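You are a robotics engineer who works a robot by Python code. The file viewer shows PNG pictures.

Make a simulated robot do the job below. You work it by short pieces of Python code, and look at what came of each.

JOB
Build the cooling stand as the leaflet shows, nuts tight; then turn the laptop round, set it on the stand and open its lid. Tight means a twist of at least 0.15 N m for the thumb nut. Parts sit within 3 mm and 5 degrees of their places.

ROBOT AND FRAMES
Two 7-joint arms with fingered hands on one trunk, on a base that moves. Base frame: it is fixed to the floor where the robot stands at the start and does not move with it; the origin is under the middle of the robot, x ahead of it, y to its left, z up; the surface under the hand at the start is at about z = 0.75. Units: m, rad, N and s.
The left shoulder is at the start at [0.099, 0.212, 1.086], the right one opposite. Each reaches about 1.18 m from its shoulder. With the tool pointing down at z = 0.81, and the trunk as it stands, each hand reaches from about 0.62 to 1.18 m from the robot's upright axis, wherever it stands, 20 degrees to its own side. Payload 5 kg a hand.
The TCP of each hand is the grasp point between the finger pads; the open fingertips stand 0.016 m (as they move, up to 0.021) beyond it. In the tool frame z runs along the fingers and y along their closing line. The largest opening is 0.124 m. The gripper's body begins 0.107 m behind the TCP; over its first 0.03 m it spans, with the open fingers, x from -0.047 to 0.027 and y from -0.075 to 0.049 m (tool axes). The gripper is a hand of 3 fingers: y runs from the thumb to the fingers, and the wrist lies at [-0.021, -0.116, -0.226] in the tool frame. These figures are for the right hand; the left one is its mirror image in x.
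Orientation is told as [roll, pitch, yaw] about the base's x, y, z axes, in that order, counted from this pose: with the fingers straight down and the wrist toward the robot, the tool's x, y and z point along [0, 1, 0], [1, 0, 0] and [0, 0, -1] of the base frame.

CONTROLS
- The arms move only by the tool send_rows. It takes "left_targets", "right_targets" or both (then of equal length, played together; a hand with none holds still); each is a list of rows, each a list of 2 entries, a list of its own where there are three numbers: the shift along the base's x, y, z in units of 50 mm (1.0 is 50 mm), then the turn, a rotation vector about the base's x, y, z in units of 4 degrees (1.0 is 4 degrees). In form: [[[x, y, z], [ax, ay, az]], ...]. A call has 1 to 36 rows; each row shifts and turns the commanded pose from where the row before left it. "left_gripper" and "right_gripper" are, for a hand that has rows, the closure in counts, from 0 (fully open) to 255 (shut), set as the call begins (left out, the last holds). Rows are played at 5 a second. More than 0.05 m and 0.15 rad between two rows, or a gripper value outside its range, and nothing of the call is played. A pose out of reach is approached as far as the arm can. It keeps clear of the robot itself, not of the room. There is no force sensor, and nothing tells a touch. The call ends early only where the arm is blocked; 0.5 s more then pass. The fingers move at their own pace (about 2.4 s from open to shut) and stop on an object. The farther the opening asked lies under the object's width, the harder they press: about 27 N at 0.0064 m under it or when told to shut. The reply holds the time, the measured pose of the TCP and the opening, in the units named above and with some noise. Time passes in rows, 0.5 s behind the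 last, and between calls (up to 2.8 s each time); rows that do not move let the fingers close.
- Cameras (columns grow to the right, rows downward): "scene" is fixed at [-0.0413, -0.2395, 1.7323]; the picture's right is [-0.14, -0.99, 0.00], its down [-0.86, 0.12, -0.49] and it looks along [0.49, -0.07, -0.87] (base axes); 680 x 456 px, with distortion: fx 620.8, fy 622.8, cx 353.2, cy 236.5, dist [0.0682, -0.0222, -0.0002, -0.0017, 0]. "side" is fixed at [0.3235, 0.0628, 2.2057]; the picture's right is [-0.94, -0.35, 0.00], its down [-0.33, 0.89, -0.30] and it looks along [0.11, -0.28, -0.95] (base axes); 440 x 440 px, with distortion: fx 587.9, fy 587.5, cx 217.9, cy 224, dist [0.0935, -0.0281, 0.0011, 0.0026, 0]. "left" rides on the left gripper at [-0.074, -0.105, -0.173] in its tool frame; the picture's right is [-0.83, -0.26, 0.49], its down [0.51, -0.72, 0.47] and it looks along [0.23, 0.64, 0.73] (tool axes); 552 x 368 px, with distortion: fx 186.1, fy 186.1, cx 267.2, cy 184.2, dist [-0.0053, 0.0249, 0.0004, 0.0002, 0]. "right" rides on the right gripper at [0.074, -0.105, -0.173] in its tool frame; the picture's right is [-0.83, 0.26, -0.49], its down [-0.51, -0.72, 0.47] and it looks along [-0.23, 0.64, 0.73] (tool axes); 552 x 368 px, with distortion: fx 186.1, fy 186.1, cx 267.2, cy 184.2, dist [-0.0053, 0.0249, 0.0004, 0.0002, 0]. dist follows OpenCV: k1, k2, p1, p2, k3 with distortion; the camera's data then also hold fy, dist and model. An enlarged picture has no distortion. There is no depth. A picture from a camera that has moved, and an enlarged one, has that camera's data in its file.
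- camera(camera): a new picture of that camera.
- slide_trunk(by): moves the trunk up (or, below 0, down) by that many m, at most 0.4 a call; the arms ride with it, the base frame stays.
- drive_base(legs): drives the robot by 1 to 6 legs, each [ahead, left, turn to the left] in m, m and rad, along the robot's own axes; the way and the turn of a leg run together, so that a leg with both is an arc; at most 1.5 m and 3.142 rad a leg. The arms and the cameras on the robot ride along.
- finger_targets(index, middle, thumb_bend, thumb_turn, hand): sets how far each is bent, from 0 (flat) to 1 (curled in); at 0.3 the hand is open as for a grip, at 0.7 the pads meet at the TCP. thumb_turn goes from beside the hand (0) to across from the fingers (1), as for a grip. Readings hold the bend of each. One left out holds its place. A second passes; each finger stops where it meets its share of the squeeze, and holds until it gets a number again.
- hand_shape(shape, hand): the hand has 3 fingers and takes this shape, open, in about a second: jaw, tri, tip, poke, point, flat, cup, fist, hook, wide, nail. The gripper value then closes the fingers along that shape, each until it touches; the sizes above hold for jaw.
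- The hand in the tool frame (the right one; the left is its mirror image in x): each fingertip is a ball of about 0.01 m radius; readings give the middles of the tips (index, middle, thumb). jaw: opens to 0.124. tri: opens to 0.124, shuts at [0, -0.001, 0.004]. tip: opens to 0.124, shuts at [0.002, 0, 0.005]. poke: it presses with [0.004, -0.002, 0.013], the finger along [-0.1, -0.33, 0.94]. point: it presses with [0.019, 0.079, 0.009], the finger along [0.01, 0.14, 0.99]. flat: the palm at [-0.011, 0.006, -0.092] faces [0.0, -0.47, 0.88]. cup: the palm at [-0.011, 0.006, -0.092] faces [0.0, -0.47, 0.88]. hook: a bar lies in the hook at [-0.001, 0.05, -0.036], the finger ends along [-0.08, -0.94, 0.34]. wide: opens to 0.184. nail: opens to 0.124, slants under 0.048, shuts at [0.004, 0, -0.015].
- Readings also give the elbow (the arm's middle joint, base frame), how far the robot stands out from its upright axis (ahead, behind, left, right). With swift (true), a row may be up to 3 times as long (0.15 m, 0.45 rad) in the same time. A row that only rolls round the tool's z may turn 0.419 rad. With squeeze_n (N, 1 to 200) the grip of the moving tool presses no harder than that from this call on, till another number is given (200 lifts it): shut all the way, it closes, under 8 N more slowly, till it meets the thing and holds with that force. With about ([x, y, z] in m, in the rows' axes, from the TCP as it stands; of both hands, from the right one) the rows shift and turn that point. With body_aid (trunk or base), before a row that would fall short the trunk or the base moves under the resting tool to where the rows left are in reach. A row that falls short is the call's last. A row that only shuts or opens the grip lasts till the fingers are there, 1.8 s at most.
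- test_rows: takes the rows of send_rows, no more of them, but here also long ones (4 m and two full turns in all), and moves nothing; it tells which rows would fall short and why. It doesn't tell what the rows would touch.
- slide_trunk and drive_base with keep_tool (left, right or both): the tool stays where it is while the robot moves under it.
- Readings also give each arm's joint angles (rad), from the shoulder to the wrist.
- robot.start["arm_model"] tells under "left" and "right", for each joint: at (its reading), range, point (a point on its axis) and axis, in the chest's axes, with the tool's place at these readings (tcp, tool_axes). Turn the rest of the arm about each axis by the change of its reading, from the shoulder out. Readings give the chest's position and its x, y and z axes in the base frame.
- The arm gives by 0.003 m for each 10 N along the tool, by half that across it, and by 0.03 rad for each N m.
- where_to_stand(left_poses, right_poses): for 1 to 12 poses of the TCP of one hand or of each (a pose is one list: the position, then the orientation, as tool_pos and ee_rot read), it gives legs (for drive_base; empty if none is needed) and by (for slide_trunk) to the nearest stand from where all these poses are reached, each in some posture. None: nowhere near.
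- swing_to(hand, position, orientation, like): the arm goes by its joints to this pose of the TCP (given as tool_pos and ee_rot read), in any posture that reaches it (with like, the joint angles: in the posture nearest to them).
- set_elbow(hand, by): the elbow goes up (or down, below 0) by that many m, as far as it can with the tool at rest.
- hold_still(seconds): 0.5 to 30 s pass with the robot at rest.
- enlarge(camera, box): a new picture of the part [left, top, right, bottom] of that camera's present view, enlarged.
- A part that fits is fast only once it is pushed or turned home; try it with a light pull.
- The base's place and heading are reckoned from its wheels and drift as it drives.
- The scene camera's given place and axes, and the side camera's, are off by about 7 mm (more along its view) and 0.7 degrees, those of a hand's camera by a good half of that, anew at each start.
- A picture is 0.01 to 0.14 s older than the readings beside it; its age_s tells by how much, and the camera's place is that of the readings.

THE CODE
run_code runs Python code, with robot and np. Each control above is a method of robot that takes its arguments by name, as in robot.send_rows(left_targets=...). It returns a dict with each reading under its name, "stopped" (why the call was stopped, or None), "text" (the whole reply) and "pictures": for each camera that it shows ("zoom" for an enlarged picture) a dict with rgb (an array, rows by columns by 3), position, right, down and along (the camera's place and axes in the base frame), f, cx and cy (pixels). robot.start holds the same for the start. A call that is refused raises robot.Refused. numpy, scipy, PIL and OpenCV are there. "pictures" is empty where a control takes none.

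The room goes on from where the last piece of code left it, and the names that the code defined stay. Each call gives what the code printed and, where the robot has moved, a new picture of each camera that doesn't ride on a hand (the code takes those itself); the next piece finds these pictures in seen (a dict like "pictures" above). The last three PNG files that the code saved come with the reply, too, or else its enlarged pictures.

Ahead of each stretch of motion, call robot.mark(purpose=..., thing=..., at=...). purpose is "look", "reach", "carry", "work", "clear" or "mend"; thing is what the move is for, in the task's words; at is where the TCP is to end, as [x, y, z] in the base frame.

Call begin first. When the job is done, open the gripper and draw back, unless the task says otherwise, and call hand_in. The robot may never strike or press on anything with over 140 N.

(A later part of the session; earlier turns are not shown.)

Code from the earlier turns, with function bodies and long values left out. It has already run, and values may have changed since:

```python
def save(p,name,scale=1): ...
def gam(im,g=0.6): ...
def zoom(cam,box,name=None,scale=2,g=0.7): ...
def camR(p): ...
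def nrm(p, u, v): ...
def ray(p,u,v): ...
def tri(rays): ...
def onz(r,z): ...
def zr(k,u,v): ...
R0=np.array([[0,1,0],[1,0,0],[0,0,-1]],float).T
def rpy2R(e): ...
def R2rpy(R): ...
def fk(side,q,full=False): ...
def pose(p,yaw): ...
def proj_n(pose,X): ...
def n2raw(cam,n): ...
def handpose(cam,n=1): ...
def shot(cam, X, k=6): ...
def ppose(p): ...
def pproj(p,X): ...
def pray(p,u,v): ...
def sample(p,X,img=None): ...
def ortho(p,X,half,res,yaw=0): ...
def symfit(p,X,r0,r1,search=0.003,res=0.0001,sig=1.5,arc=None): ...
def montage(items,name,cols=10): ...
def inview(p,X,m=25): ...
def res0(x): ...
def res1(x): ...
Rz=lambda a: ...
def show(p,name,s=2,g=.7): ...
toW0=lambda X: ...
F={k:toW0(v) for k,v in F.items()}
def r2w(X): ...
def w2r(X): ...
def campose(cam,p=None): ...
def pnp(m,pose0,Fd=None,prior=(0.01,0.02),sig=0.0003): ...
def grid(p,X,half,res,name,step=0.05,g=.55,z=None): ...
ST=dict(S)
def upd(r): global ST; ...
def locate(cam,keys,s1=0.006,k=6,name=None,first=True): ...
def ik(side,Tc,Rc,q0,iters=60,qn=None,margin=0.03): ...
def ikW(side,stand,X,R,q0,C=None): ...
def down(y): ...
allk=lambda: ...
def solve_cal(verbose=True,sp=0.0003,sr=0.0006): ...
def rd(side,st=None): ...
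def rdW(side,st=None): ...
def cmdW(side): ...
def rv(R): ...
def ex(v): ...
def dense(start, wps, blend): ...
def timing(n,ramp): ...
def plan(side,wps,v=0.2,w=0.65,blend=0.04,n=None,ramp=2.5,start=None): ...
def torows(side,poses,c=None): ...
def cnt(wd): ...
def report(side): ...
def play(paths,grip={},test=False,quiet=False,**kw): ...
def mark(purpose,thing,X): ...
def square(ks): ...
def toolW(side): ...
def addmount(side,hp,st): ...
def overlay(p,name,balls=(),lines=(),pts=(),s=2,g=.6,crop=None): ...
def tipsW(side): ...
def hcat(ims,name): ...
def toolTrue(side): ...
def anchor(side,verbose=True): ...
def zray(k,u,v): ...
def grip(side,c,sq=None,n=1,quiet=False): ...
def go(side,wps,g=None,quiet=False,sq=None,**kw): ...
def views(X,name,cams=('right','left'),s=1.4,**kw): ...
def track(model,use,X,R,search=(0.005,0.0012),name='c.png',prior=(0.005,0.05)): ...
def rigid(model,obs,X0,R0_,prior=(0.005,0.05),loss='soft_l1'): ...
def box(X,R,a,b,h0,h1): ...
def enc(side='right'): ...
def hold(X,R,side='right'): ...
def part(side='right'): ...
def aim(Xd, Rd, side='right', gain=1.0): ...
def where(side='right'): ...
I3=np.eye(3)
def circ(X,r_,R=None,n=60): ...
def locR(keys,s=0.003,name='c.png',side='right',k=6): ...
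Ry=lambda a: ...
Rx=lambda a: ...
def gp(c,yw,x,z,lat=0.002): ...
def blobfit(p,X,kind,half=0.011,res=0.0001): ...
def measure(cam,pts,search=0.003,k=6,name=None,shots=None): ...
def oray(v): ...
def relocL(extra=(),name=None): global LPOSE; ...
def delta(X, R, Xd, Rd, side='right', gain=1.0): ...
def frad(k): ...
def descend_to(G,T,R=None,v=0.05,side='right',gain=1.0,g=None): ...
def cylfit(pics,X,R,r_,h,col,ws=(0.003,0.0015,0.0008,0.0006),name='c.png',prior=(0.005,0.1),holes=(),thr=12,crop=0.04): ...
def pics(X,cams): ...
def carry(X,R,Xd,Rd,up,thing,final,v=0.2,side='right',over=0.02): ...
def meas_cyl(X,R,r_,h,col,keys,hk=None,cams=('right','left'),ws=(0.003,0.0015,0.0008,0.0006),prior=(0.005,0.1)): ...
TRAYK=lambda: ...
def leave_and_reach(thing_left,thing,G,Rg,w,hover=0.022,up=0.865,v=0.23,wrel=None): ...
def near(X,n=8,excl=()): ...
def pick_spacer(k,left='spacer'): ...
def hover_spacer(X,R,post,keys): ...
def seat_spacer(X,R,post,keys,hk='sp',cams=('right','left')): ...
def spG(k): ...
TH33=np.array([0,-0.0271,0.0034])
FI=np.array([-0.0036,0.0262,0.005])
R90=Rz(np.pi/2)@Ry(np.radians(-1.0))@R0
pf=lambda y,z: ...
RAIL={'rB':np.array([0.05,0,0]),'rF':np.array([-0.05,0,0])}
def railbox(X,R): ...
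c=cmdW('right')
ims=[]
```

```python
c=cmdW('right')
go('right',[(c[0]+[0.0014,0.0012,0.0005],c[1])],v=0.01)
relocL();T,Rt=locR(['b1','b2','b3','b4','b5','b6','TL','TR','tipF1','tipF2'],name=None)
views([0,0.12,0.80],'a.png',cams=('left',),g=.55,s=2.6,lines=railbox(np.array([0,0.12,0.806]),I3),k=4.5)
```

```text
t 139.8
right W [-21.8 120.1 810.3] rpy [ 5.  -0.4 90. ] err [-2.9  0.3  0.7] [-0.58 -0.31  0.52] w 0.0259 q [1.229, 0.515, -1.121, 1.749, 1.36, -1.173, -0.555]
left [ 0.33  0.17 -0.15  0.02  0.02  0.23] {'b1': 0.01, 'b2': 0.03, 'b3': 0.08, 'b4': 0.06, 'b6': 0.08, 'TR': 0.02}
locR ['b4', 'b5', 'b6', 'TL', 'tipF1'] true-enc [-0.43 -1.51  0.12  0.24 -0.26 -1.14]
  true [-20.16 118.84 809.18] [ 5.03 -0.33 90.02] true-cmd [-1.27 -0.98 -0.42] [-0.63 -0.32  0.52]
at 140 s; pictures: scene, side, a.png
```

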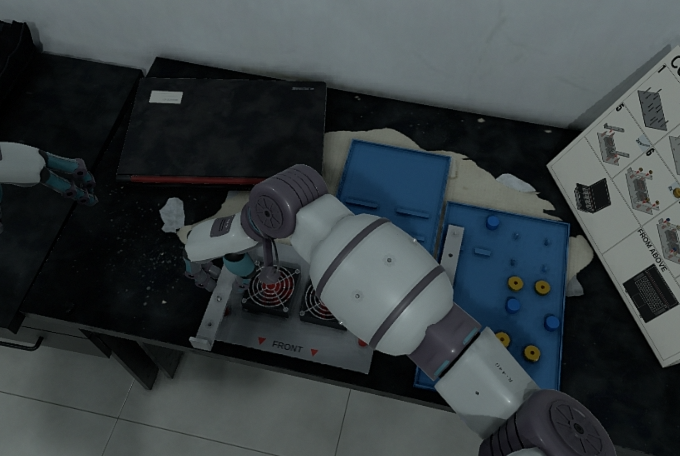

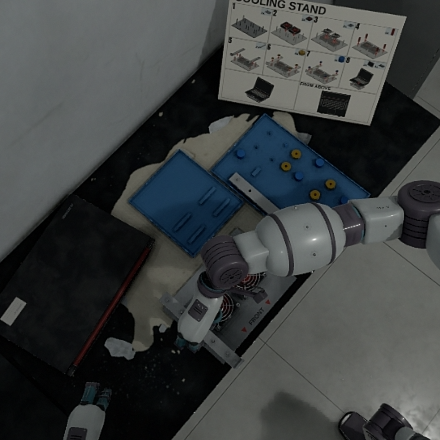

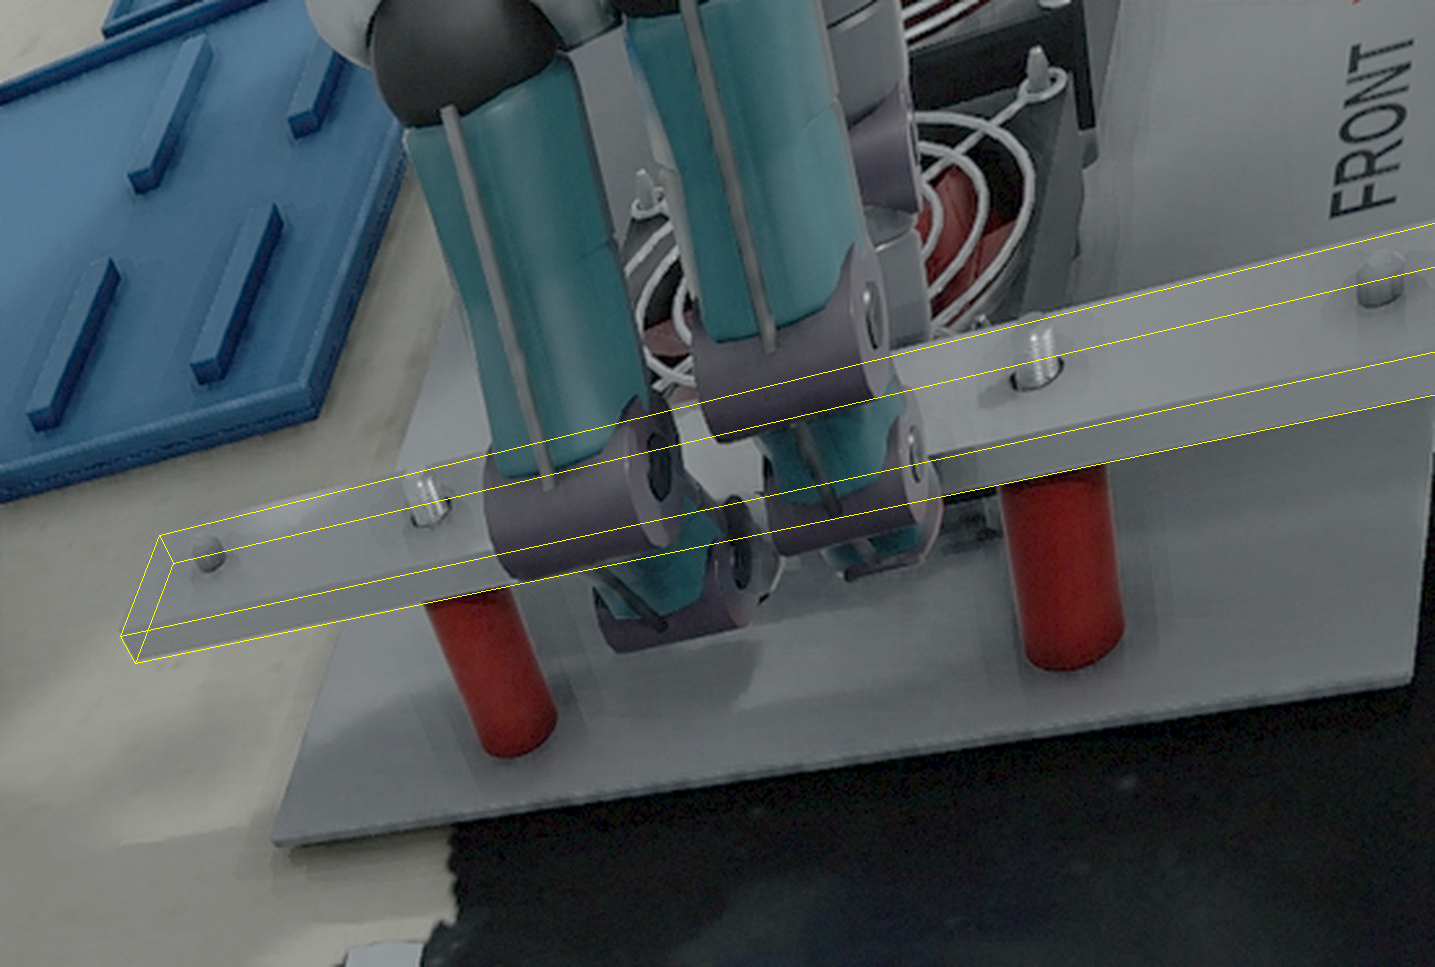

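```python
m=measure('side',{k:F[k] for k in('r1hB',)},0.003)|measure('scene',{k:F[k] for k in('r1hB',)},0.003)
for k in m: print(k,m[k]['W']*1000)
R89=Rz(np.radians(-1.5))@R90
G=np.array([0.071,-0.2093,0.769])-R89@FI
T0,R0c=cmdW('right')
mark('clear','rail',[T0[0],T0[1],0.855]);grip('right',cnt(0.033),quiet=True)
mark('reach','rail',G)
go('right',[([T0[0],T0[1],0.86],R0c,0.03),([G[0],G[1],0.86],R89,0.035),(G+[0,0,0.015],R89)],v=0.22)
m=measure('side',{k:F[k] for k in('r1hB','r1hF')},0.003)
for k in m: print(k,m[k]['W']*1000);F[k]=m[k]['W']
T,Rt=locR(['r1hF','n1','n2','n3','n4','c2','c4','TR','postFR']);print((T+Rt@FI)*1000)
```

```text
r1hB [ 138.4052 -236.6784  765.1364]
t 144.2
right W [  65.4 -236.7  789.3] rpy [ 0.1 -0.7 88.7] err [-1.3 -1.2  0.8] [-0.33  0.13  0.16] w 0.0331 q [1.138, 0.908, -0.904, 1.51, 1.716, -1.232, -1.227]
r1hB [ 138.3595 -236.7035  765.1364]
r1hF [  38.3352 -233.7494  765.103 ]
locR ['r1hF', 'n3', 'c2', 'TR', 'postFR'] true-enc [ 2.12 -0.79  1.18  0.65 -0.46  0.29]
  true [  66.27 -236.37  787.85] [ 0.12 -0.69 88.64] true-cmd [-0.45 -0.89 -0.69] [-0.31  0.13  0.14]
[  70.4785 -210.2025  783.1622]
at 144 s; pictures: scene, side, c.png
```

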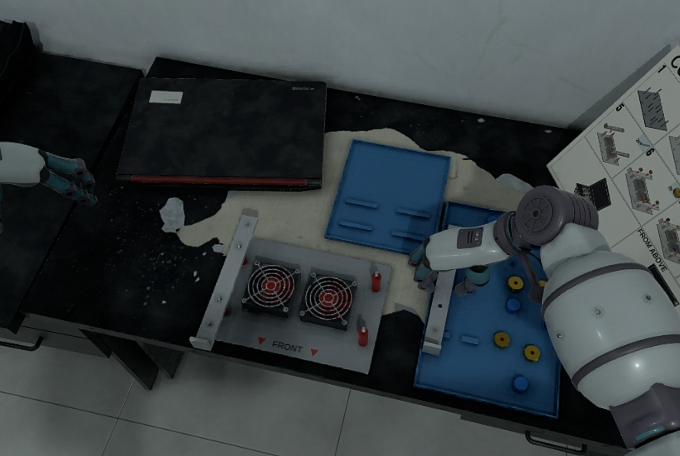

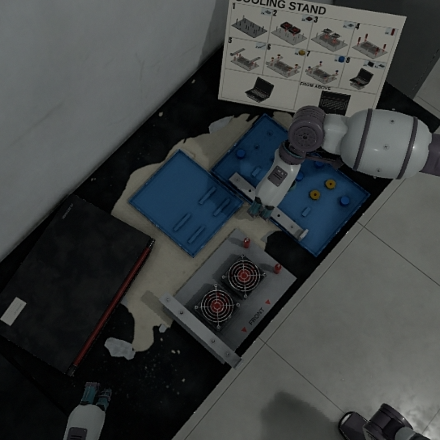

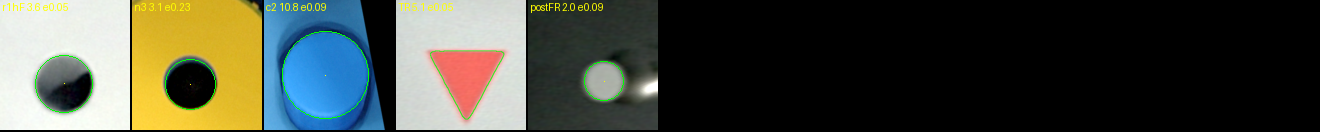

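```python
anchor('right')
go('right',[(np.array([0.071,-0.2095,0.7692])-R89@FI,R89,0.0012),(pf(-0.2296,0.7690),R90,0.0003),(pf(-0.2280,0.7680),R90,0.0005),(pf(-0.2280,0.7620),R90)],v=0.03)
m=measure('side',{k:F[k]*[1,0,1]+[0,-0.2523,0] for k in('r1hB','r1hF')},0.005)
for k in m: print(k,m[k]['W']*1000);F[k]=m[k]['W']
T,Rt=locR(['r1hF','n1','n2','n3','n4','c2','c4','TR','postFR'],name=None);print((T+Rt@FI)*1000)
views([0.07,-0.25,0.765],'a.png',cams=('right','scene'),g=.55)
```

```text
anchor right [  66.27 -236.37  787.85] [ 0.12 -0.69 88.64] shift [-0.45 -0.89 -0.69] [-0.31  0.13  0.14]
t 146.2
right W [  66.3 -256.5  767.9] rpy [-0.5 -1.2 90.2] err [-1.1 -2.3  1.4] [ 0.18 -0.45  0.19] w 0.0334 q [1.127, 0.908, -0.909, 1.456, 1.744, -1.232, -1.321]
r1hB [ 138.1355 -252.8366  765.1364]
r1hF [  38.092  -250.5256  765.103 ]
locR ['r1hF', 'n1', 'n3', 'n4', 'c2', 'c4', 'TR', 'postFR'] true-enc [-0.06 -1.17 -0.63  3.02  2.18 -2.35]
  true [  67.49 -254.58  767.43] [-0.44 -1.22 90.18] true-cmd [ 0.09 -0.3   0.88] [ 0.22 -0.44  0.17]
[  71.0502 -228.272   763.0115]
at 146 s; pictures: scene, side, a.png
```

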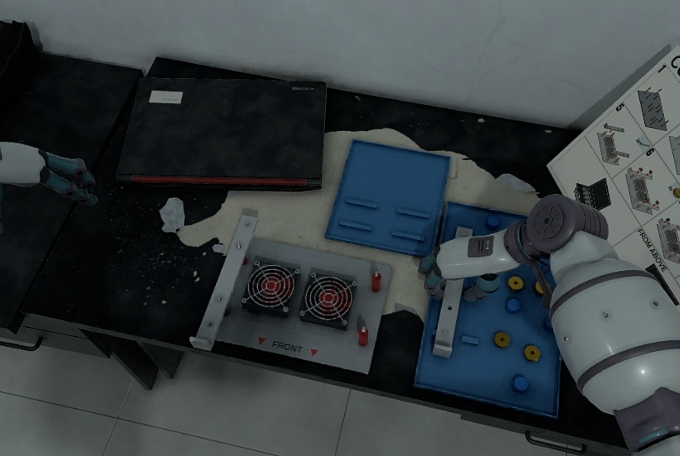

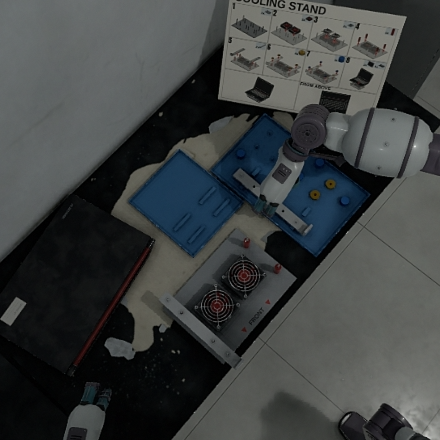

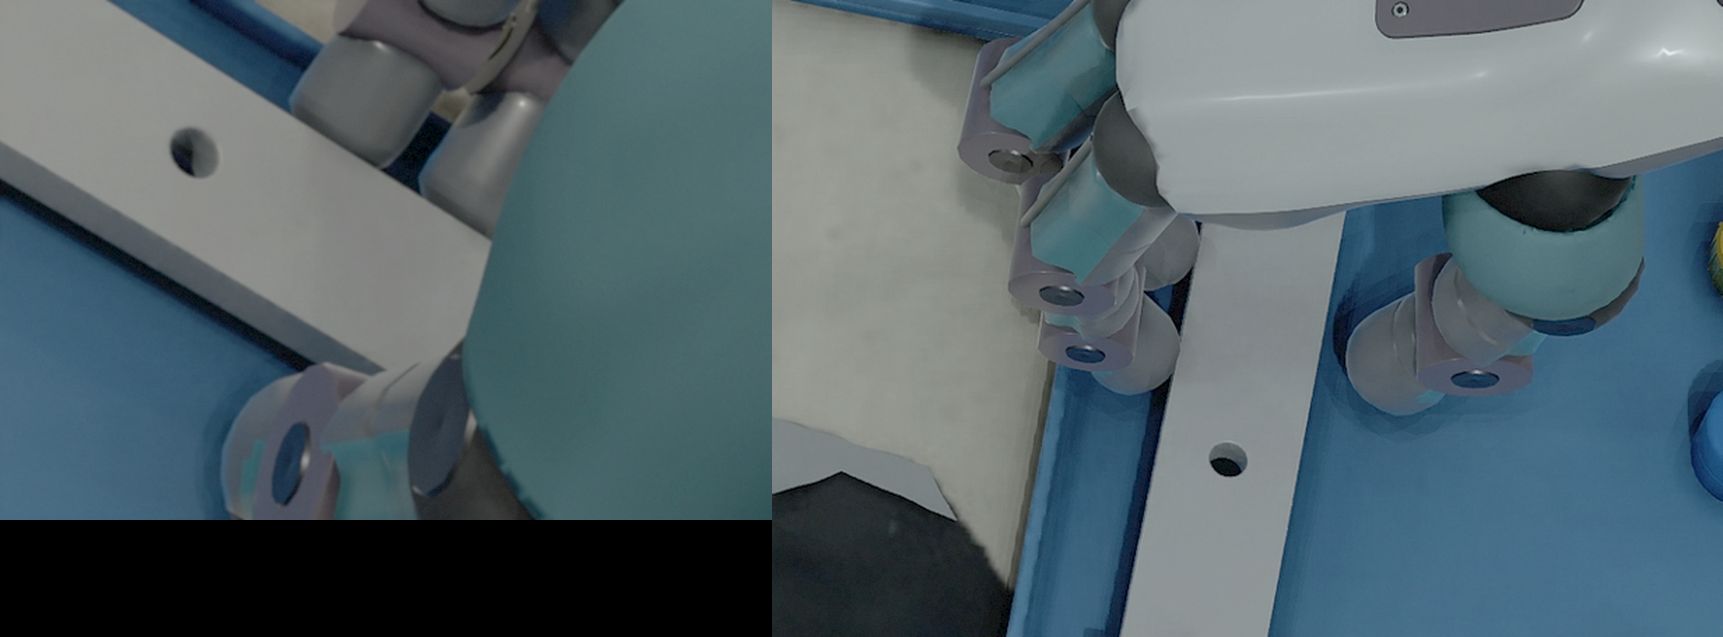

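```python
grip('right',255,10,n=2)
assert ST['right_fingertips'][0][1]>0.020 and ST['right_fingertips'][2][1]<-0.0195
Xr=(F.pop('r1hB')+F.pop('r1hF'))/2
T,Rt=locR(['n1','n2','n3','n4','c2','c4','TR','postFR'],name=None)
X,R=track(RAIL,{'side':['rB','rF'],'right':['rF'],'scene':['rF']},Xr+[0,-0.0015,0],I3,search=(0.004,0.001),prior=(0.005,0.02),name=None)
tgt=np.array([0,-0.12,0.8163+0.007+0.005])
carry(X,R,tgt,I3,0.85,'rail',-0.022,v=0.12)
relocL();T,Rt=locR(['TL','TR','tipF3','tipF4','tipF2','tipF1','n3','n4','c4'],name=None)
X,R=track(RAIL,{'left':['rB','rF'],'side':['rB','rF'],'right':['rF'],'scene':['rF']},tgt,np.eye(3),search=(0.005,0.001),prior=(0.005,0.02))
views(X,'a.png',cams=('left',),g=.55,s=2.4,lines=railbox(X,R),k=4)
```

```text
t 147.6
right W [  66.3 -256.3  768. ] rpy [-0.5 -1.1 90.2] err [-1.1 -2.   1.5] [ 0.06 -0.45  0.19] w 0.0228 q [1.127, 0.908, -0.909, 1.456, 1.744, -1.232, -1.319]
[[0.0088, 0.0216, 0.0049], [-0.0163, 0.0222, 0.0052], [0.0, -0.0223, 0.0035]] [0.62, 0.62, 0.63, 1.0]
locR ['n1', 'n4', 'c2', 'c4', 'TR', 'postFR'] true-enc [-0.05 -1.23 -0.69  3.15  2.05 -2.46]
  true [  67.51 -254.47  767.5 ] [-0.48 -1.17 90.15] true-cmd [ 0.11 -0.19  0.96] [ 0.17 -0.48  0.14]
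pose [  88.11 -254.23  765.27] rpy [ 0.   -0.23 -1.22] res [('si', 'rB', 0.01), ('si', 'rF', 0.07), ('ri', 'rF', 0.04), ('sc', 'rF', 0.03)]
pose [  88.11 -254.22  765.26] rpy [ 0.   -0.23 -1.22] res [('si', 'rB', 0.0), ('si', 'rF', 0.06), ('ri', 'rF', 0.03), ('sc', 'rF', 0.04)]
left [-0.03 -0.3   0.03 -0.07  0.02 -0.01] {'b1': 0.03, 'b2': 0.04, 'b3': 0.05, 'b4': 0.08, 'b6': 0.08, 'TR': 0.02}
locR ['TL', 'TR', 'tipF3', 'tipF2', 'tipF1'] true-enc [-0.41 -1.5  -0.75  0.83  1.41 -0.16]
  true [ -20.88 -120.89  830.54] [ 0.06 -1.08 91.09] true-cmd [-0.18 -0.4   0.88] [ 0.08 -0.17 -0.12]
pose [  -0.3  -119.88  826.74] rpy [0.   0.84 0.28] res [('le', 'rB', 0.1), ('si', 'rB', 0.08), ('si', 'rF', 0.09), ('ri', 'rF', 0.2), ('sc', 'rF', 0.14)]
pose [  -0.32 -119.88  826.72] rpy [0.   0.84 0.28] res [('le', 'rB', 0.14), ('si', 'rB', 0.07), ('si', 'rF', 0.2), ('ri', 'rF', 0.23), ('sc', 'rF', 0.11)]
at 151 s; pictures: scene, side, c.png, a.png
```

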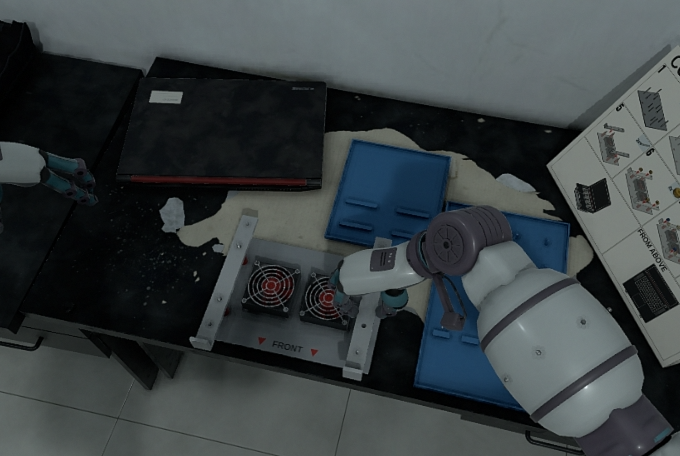

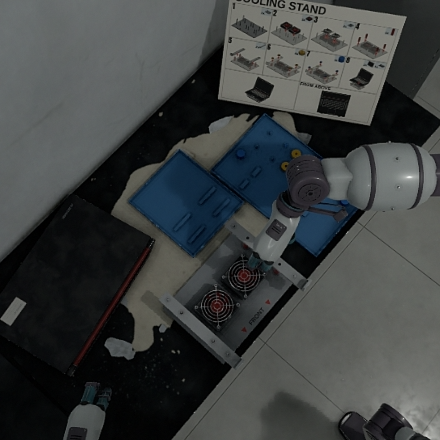

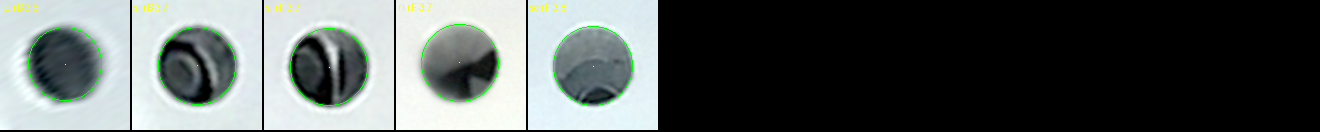

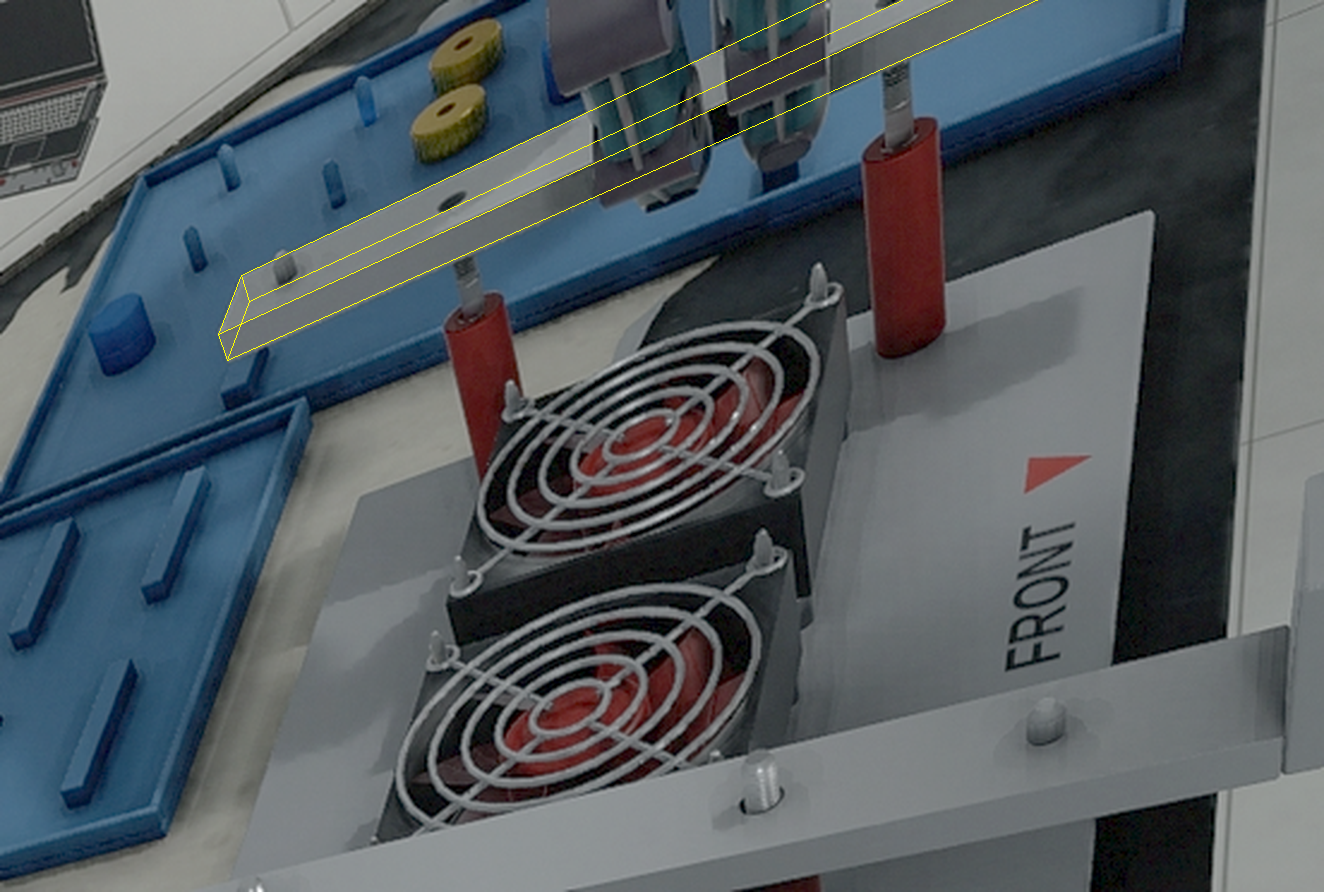

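```python
c=cmdW('right')
go('right',[(c[0]+[0.0003,0,-0.004],c[1],0.001),(c[0]+[0.0003,0,-0.0207],c[1])],v=0.025)
relocL();T,Rt=locR(['TL','TR','tipF3','tipF2','tipF1'],name=None)
views([0,-0.12,0.80],'a.png',cams=('left',),g=.55,s=2.6,lines=railbox(np.array([0,-0.12,0.806]),I3),k=4.5)
```

```text
t 152.2
right W [ -22.7 -120.7  810.3] rpy [-0.1 -1.1 91.2] err [-2.3 -0.2  1.3] [ 0.12 -0.28 -0.04] w 0.0229 q [1.105, 0.929, -0.972, 1.843, 1.6, -1.129, -0.949]
left [-0.03  0.08  0.02 -0.05  0.07 -0.07] {'b1': 0.02, 'b2': 0.02, 'b3': 0.05, 'b4': 0.06, 'b6': 0.09, 'TR': 0.01}
locR ['TL', 'TR', 'tipF3', 'tipF2', 'tipF1'] true-enc [-0.8  -2.11  0.7   0.    1.55 -0.7 ]
  true [ -20.87 -121.14  810.1 ] [-0.02 -1.19 91.09] true-cmd [-0.46 -0.64  1.14] [ 0.19 -0.25 -0.12]
at 152 s; pictures: scene, side, a.png
```

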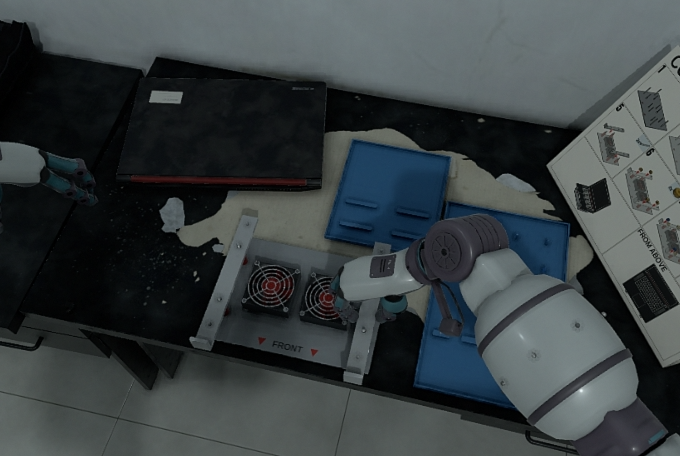

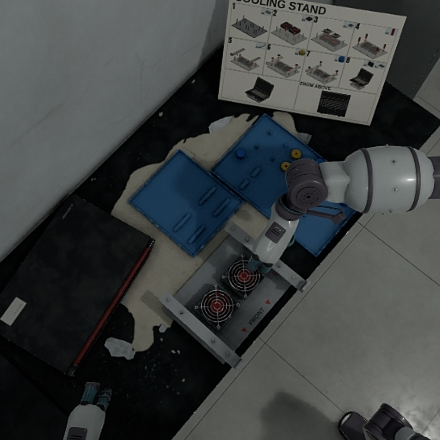

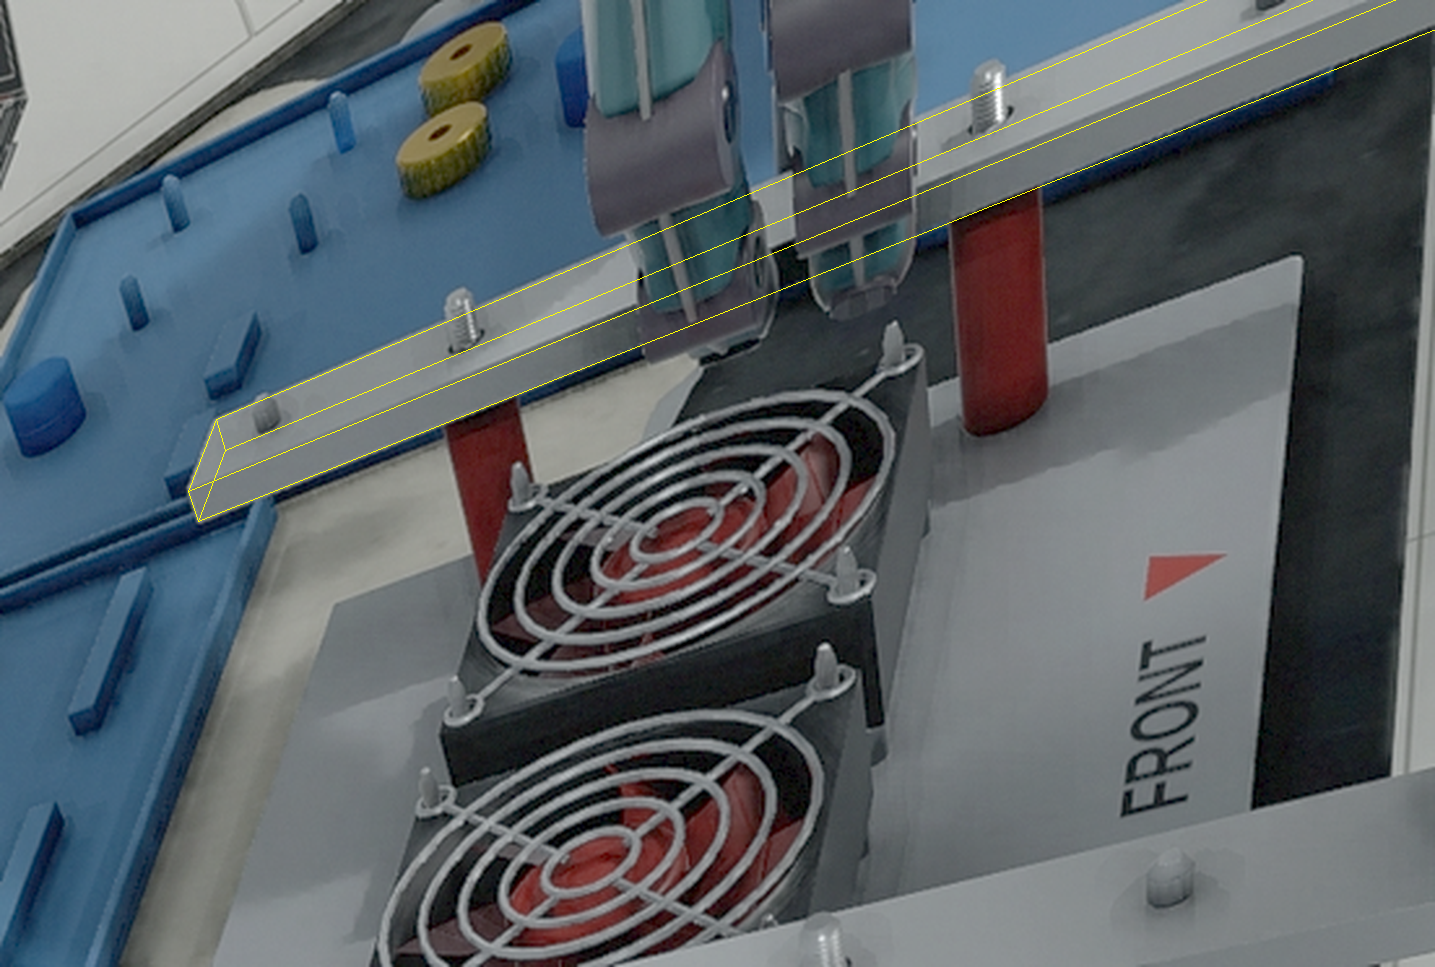

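```python
NUTP=np.array([-0.0033,0.0016,0.0045])
def nutG(k,yw):
    Rn=Rz(np.radians(yw))@Ry(np.radians(-4))@R0
    G=F[k]-Rn@NUTP;G[2]=0.7628-(Rn@FI)[2];return G,Rn
G,Rn=nutG('n1',58)
leave_and_reach('rail','thumb nut',G,Rn,0.032,hover=0.018,up=0.85)
T,Rt=locR(['n1','n2','n3','n4','c2','c3','c4','c1','TR']);print((T-G)*1000)
views(F['n1'],'a.png',cams=('right','left'),g=.55)
```

```text
locR ['n2', 'n3', 'n4', 'c2', 'c3', 'c4'] true-enc [ 0.12 -1.04 -0.81 -0.4   0.39 -0.09]
  true [ 108.47 -353.24  785.07] [-0.32 -4.23 58.19] true-cmd [-0.8   1.32  1.11] [ 0.03 -0.4   0.16]
[-0.8012  1.3212 19.108 ]
at 156 s; pictures: scene, side, c.png, a.png
```

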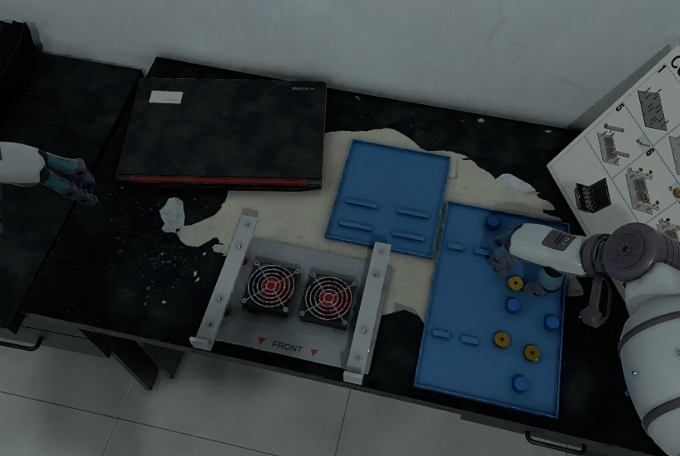

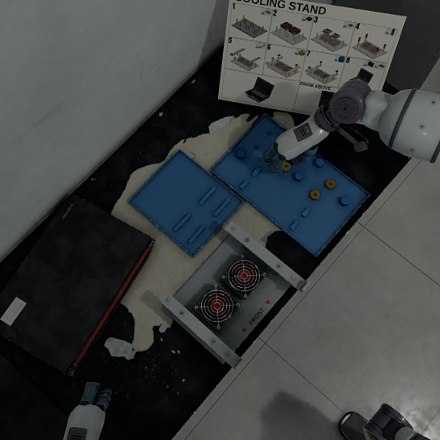

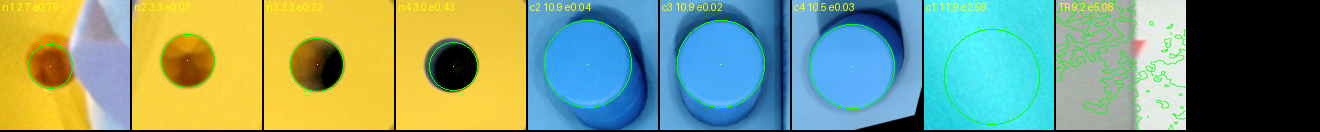

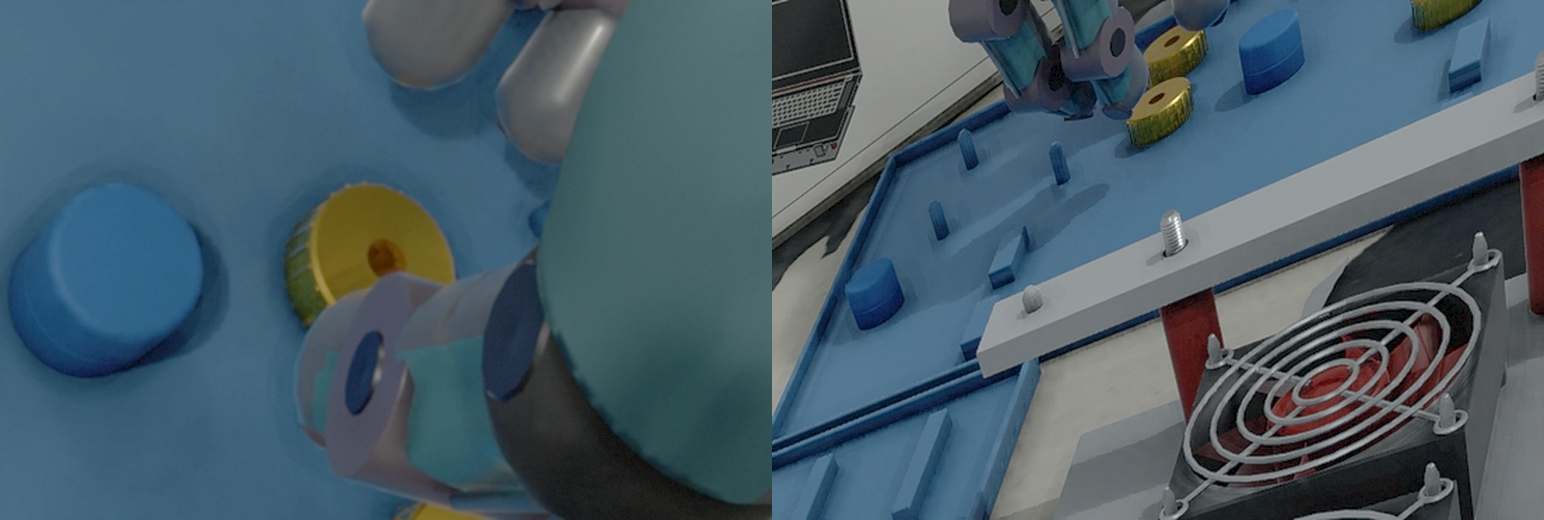

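```python
_fr4=frad
def frad(k):
    if k[0]=='n': return (0.0031,0.0036)
    return _fr4(k)
descend_to(G,T,gain=0.8,v=0.04)
T,Rt=locR(['n2','n3','n4','c2','c3','c4'],name=None);print((T-G)*1000,(T+Rt@FI)*1000,(T+Rt@TH33)*1000)
grip('right',255,6,n=4)
T,Rt=locR(['n2','n3','n4','c2','c3','c4'],name=None);print(np.array([T+Rt@t for t in ST['right_fingertips']])*1000)
views(F['n1'],'a.png',cams=('right','scene'),g=.55)
```

```text
locR ['n2', 'n3', 'n4', 'c2', 'c3', 'c4'] true-enc [ 1.55 -0.28  0.33 -0.01 -1.74 -1.6 ]
  true [ 109.89 -355.3   768.64] [-0.51 -3.97 58.17] true-cmd [-0.03  0.32  3.78] [-0.3  -0.42  0.13]
[ 0.6121 -0.7396  2.6769] [ 126.9491 -334.7242  765.4953] [  95.7759 -378.0845  763.3692]
t 158.5
right W [ 107.  -354.1  769.6] rpy [-0.4 -4.  58.3] err [-2.9  1.6  4.7] [-0.22 -0.33  0.27] w 0.0118 q [1.04, 1.014, -0.824, 1.401, 1.751, -0.937, -1.021]
[[0.0089, 0.0129, 0.0044], [-0.0146, 0.0137, 0.0055], [0.0, -0.0204, 0.0039]] [0.68, 0.67, 0.65, 1.0]
locR ['n2', 'n3', 'n4', 'c2', 'c3', 'c4'] true-enc [ 1.42 -0.35  0.4   0.01 -1.28 -1.57]
  true [ 109.75 -355.63  768.49] [-0.49 -4.   58.16] true-cmd [-0.16 -0.01  3.64] [-0.26 -0.42  0.13]
[[ 109.1753 -339.7595  764.9213]
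 [ 129.6007 -351.4301  764.082 ]
 [  99.1867 -372.7069  763.1747]]
at 159 s; pictures: scene, side, a.png
```

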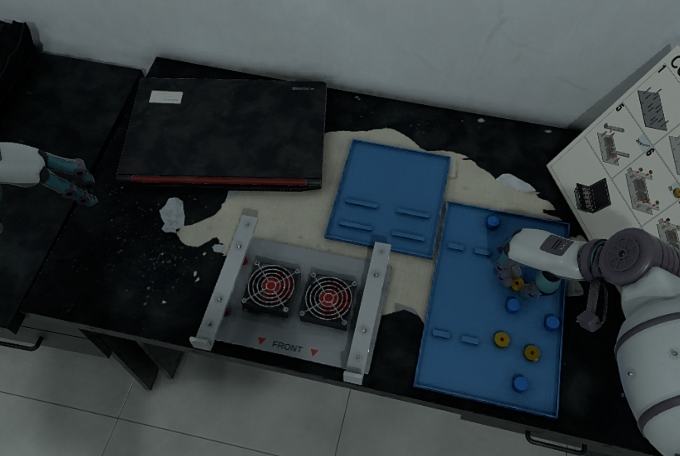

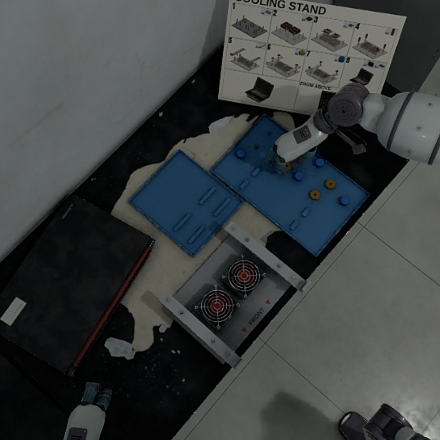

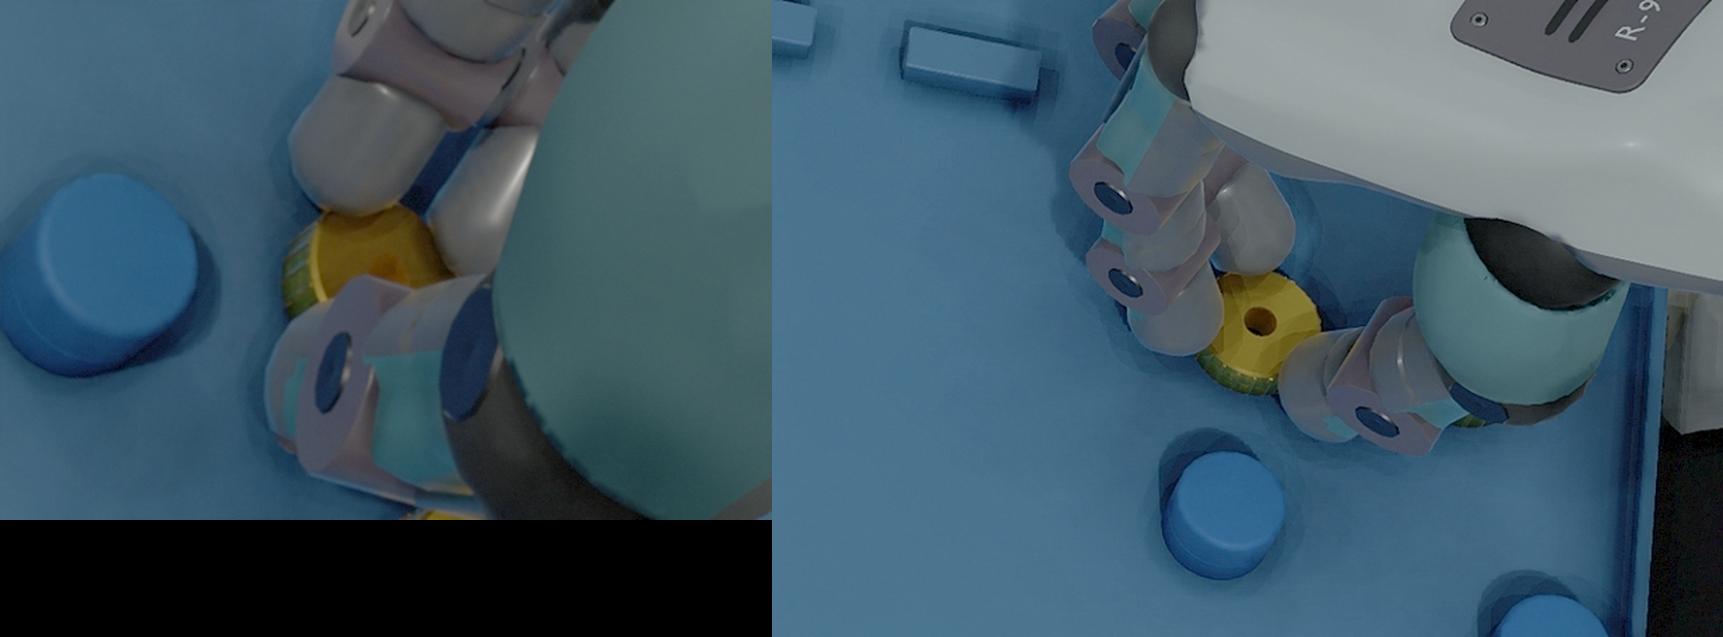

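```python
m=measure('scene',{'n':F['n1']},0.004)['n'];print(m['W']*1000)
tp=np.array([T+Rt@t for t in ST['right_fingertips']]);print(np.linalg.norm((tp-m['W'])[:,:2],axis=1)*1000)
relocL()
p=shot('left',F['n1']);a=overlay(p,None,balls=[(tp[0],.0096),(tp[1],.0096),(tp[2],.0106)],s=7,crop=(F['n1'],400),g=.45)
p=shot('side',F['n1']);b=overlay(p,None,balls=[(tp[0],.0096),(tp[1],.0096),(tp[2],.0106)],s=5,crop=(F['n1'],400),g=.45)
hcat([a,b],'a.png')
```

```text
[ 113.0011 -356.8937  760.1384]
[17.5561 17.4756 20.9974]
left [-0.44  0.06  0.22 -0.09  0.04 -0.1 ] {'b1': 0.03, 'b2': 0.04, 'b3': 0.03, 'b4': 0.03, 'b6': 0.14, 'TR': 0.01}
at 159 s; pictures: a.png
```

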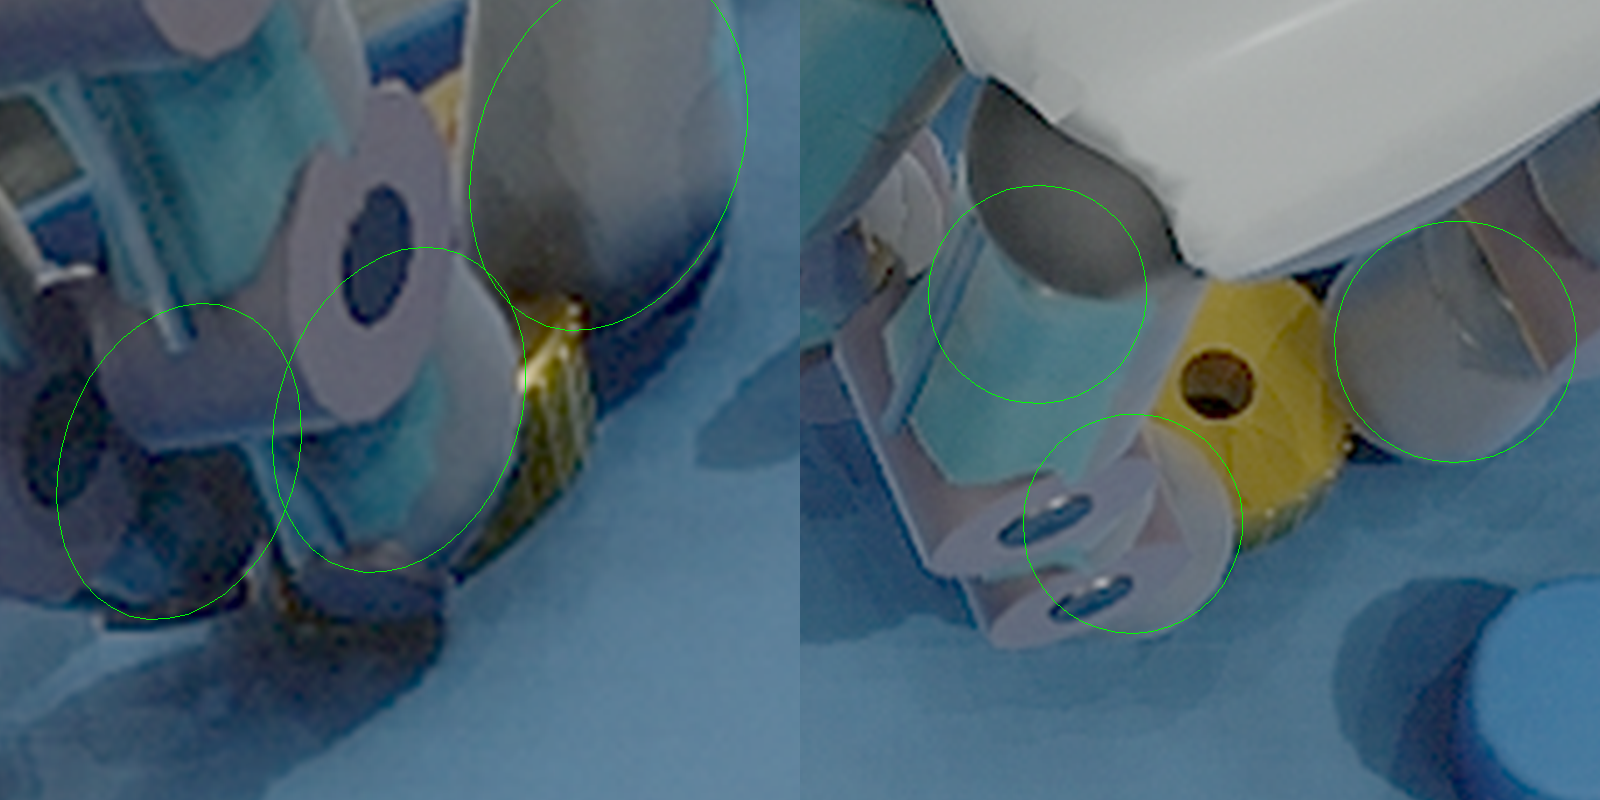

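```python
c=cmdW('right');mark('carry','thumb nut',F['postBL']+[0,0,0.02])
go('right',[(c[0]+[0,0,0.016],c[1])],v=0.03)
print(ST['right_fingertips'])
T,Rt=locR(['n2','n3','n4','c2','c3','c4'],name=None);tp=np.array([T+Rt@t for t in ST['right_fingertips']]);print(tp*1000)
relocL()
Xn=np.array([0.113,-0.357,0.772])
X,R=cylfit(pics(Xn,['right','left','scene']),Xn,I3,0.013,0.010,'yellow',crop=0.03)
```

```text
t 159.8
right W [ 108.2 -355.4  781.6] rpy [-0.3 -4.1 58.3] err [-1.7  0.2  0.7] [-0.06 -0.29  0.27] w 0.0096 q [1.044, 1.026, -0.815, 1.421, 1.751, -0.948, -1.004]
[[0.0097, 0.0111, 0.0045], [-0.0146, 0.0137, 0.0055], [0.0009, -0.0169, 0.0038]]
locR ['n2', 'n3', 'n4', 'c2', 'c3', 'c4'] true-enc [-0.58 -1.   -0.78 -0.22 -0.88 -1.1 ]
  true [ 109.33 -355.57  780.81] [-0.37 -4.04 58.19] true-cmd [-0.59  0.05 -0.04] [-0.16 -0.34  0.17]
[[ 107.1149 -340.7871  777.0404]
 [ 129.1692 -351.343   776.3829]
 [  99.8406 -369.2041  775.8213]]
left [ 0.48  0.15 -0.03  0.12 -0.09  0.17] {'b1': 0.02, 'b2': 0.03, 'b3': 0.06, 'b4': 0.08, 'b6': 0.08, 'TR': 0.01}
cyl top [ 112.76 -356.87  768.7 ] bottom [ 113.06 -354.53  758.98] tilt [13.51 -1.75] n [4, 16, 8] med 0.13 dr -0.01 sd [0.16 0.36 0.27] [2.56 1.2 ]
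at 160 s; pictures: scene, side, c.png
```

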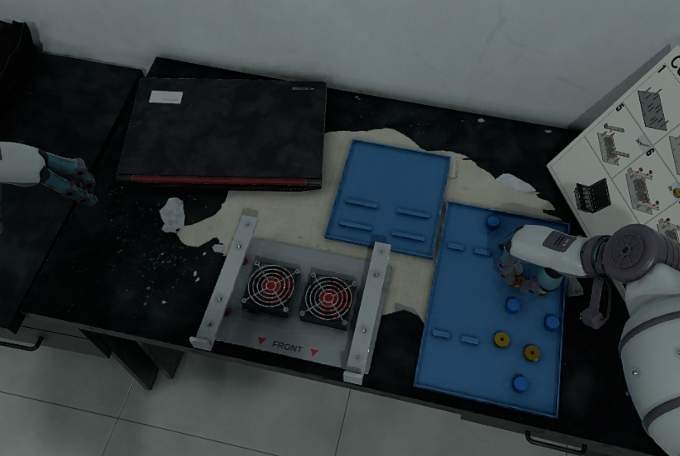

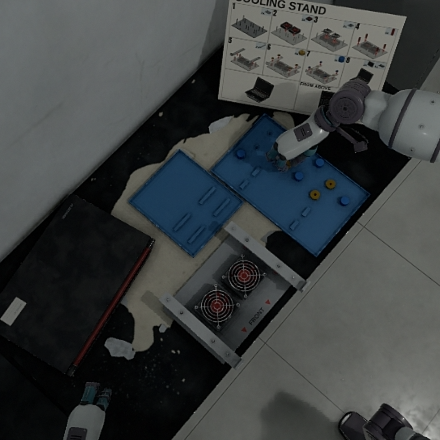

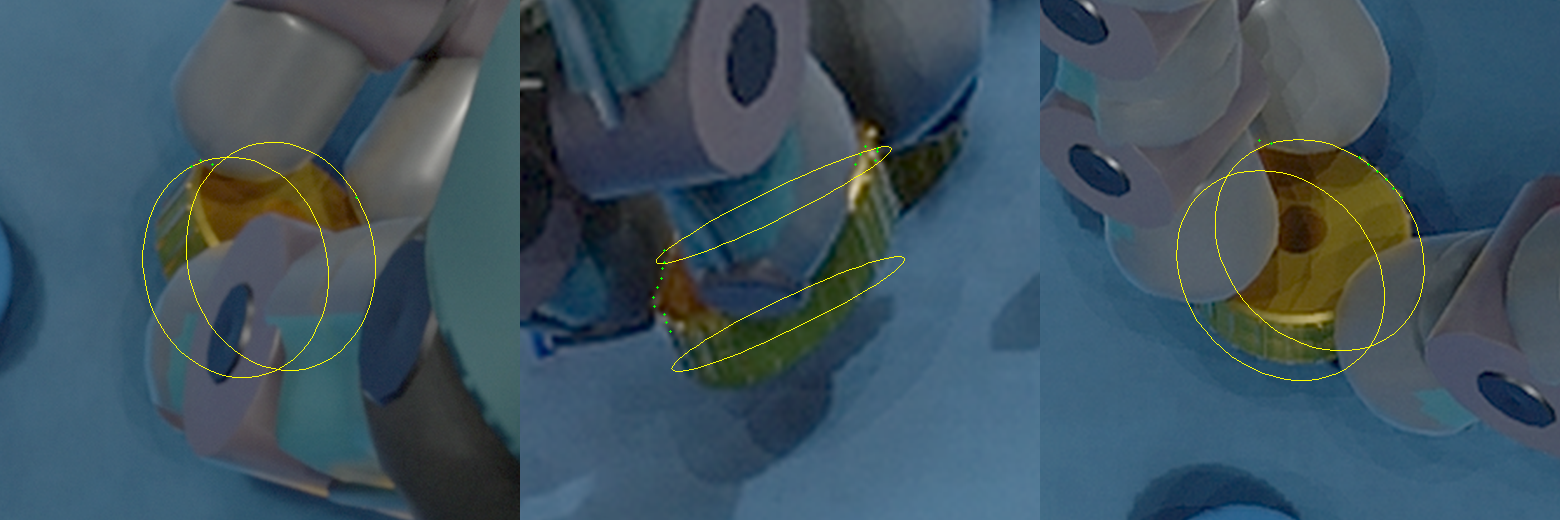

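```python
c=cmdW('right');mark('mend','thumb nut',c[0])
go('right',[(c[0]+[0,0,-0.0095],c[1])],v=0.03,quiet=True)
grip('right',cnt(0.036),n=1,quiet=True)
c=cmdW('right');Rn=down(np.radians(58))
go('right',[(c[0]+[0,0,0.022],Rn)],v=0.06,quiet=True)
upd(robot.hand_shape(shape='nail',hand='right'));print(ST['right_fingertips'],ST['right_grip_width'],ST['right_bend'])
```

```text
[[0.0013, 0.0679, 0.0048], [-0.0129, -0.0036, -0.0522], [-0.0001, -0.0701, 0.0033]] 0.1159 [0.31, 0.91, 0.33, 0.97]
at 164 s; pictures: scene, side
```

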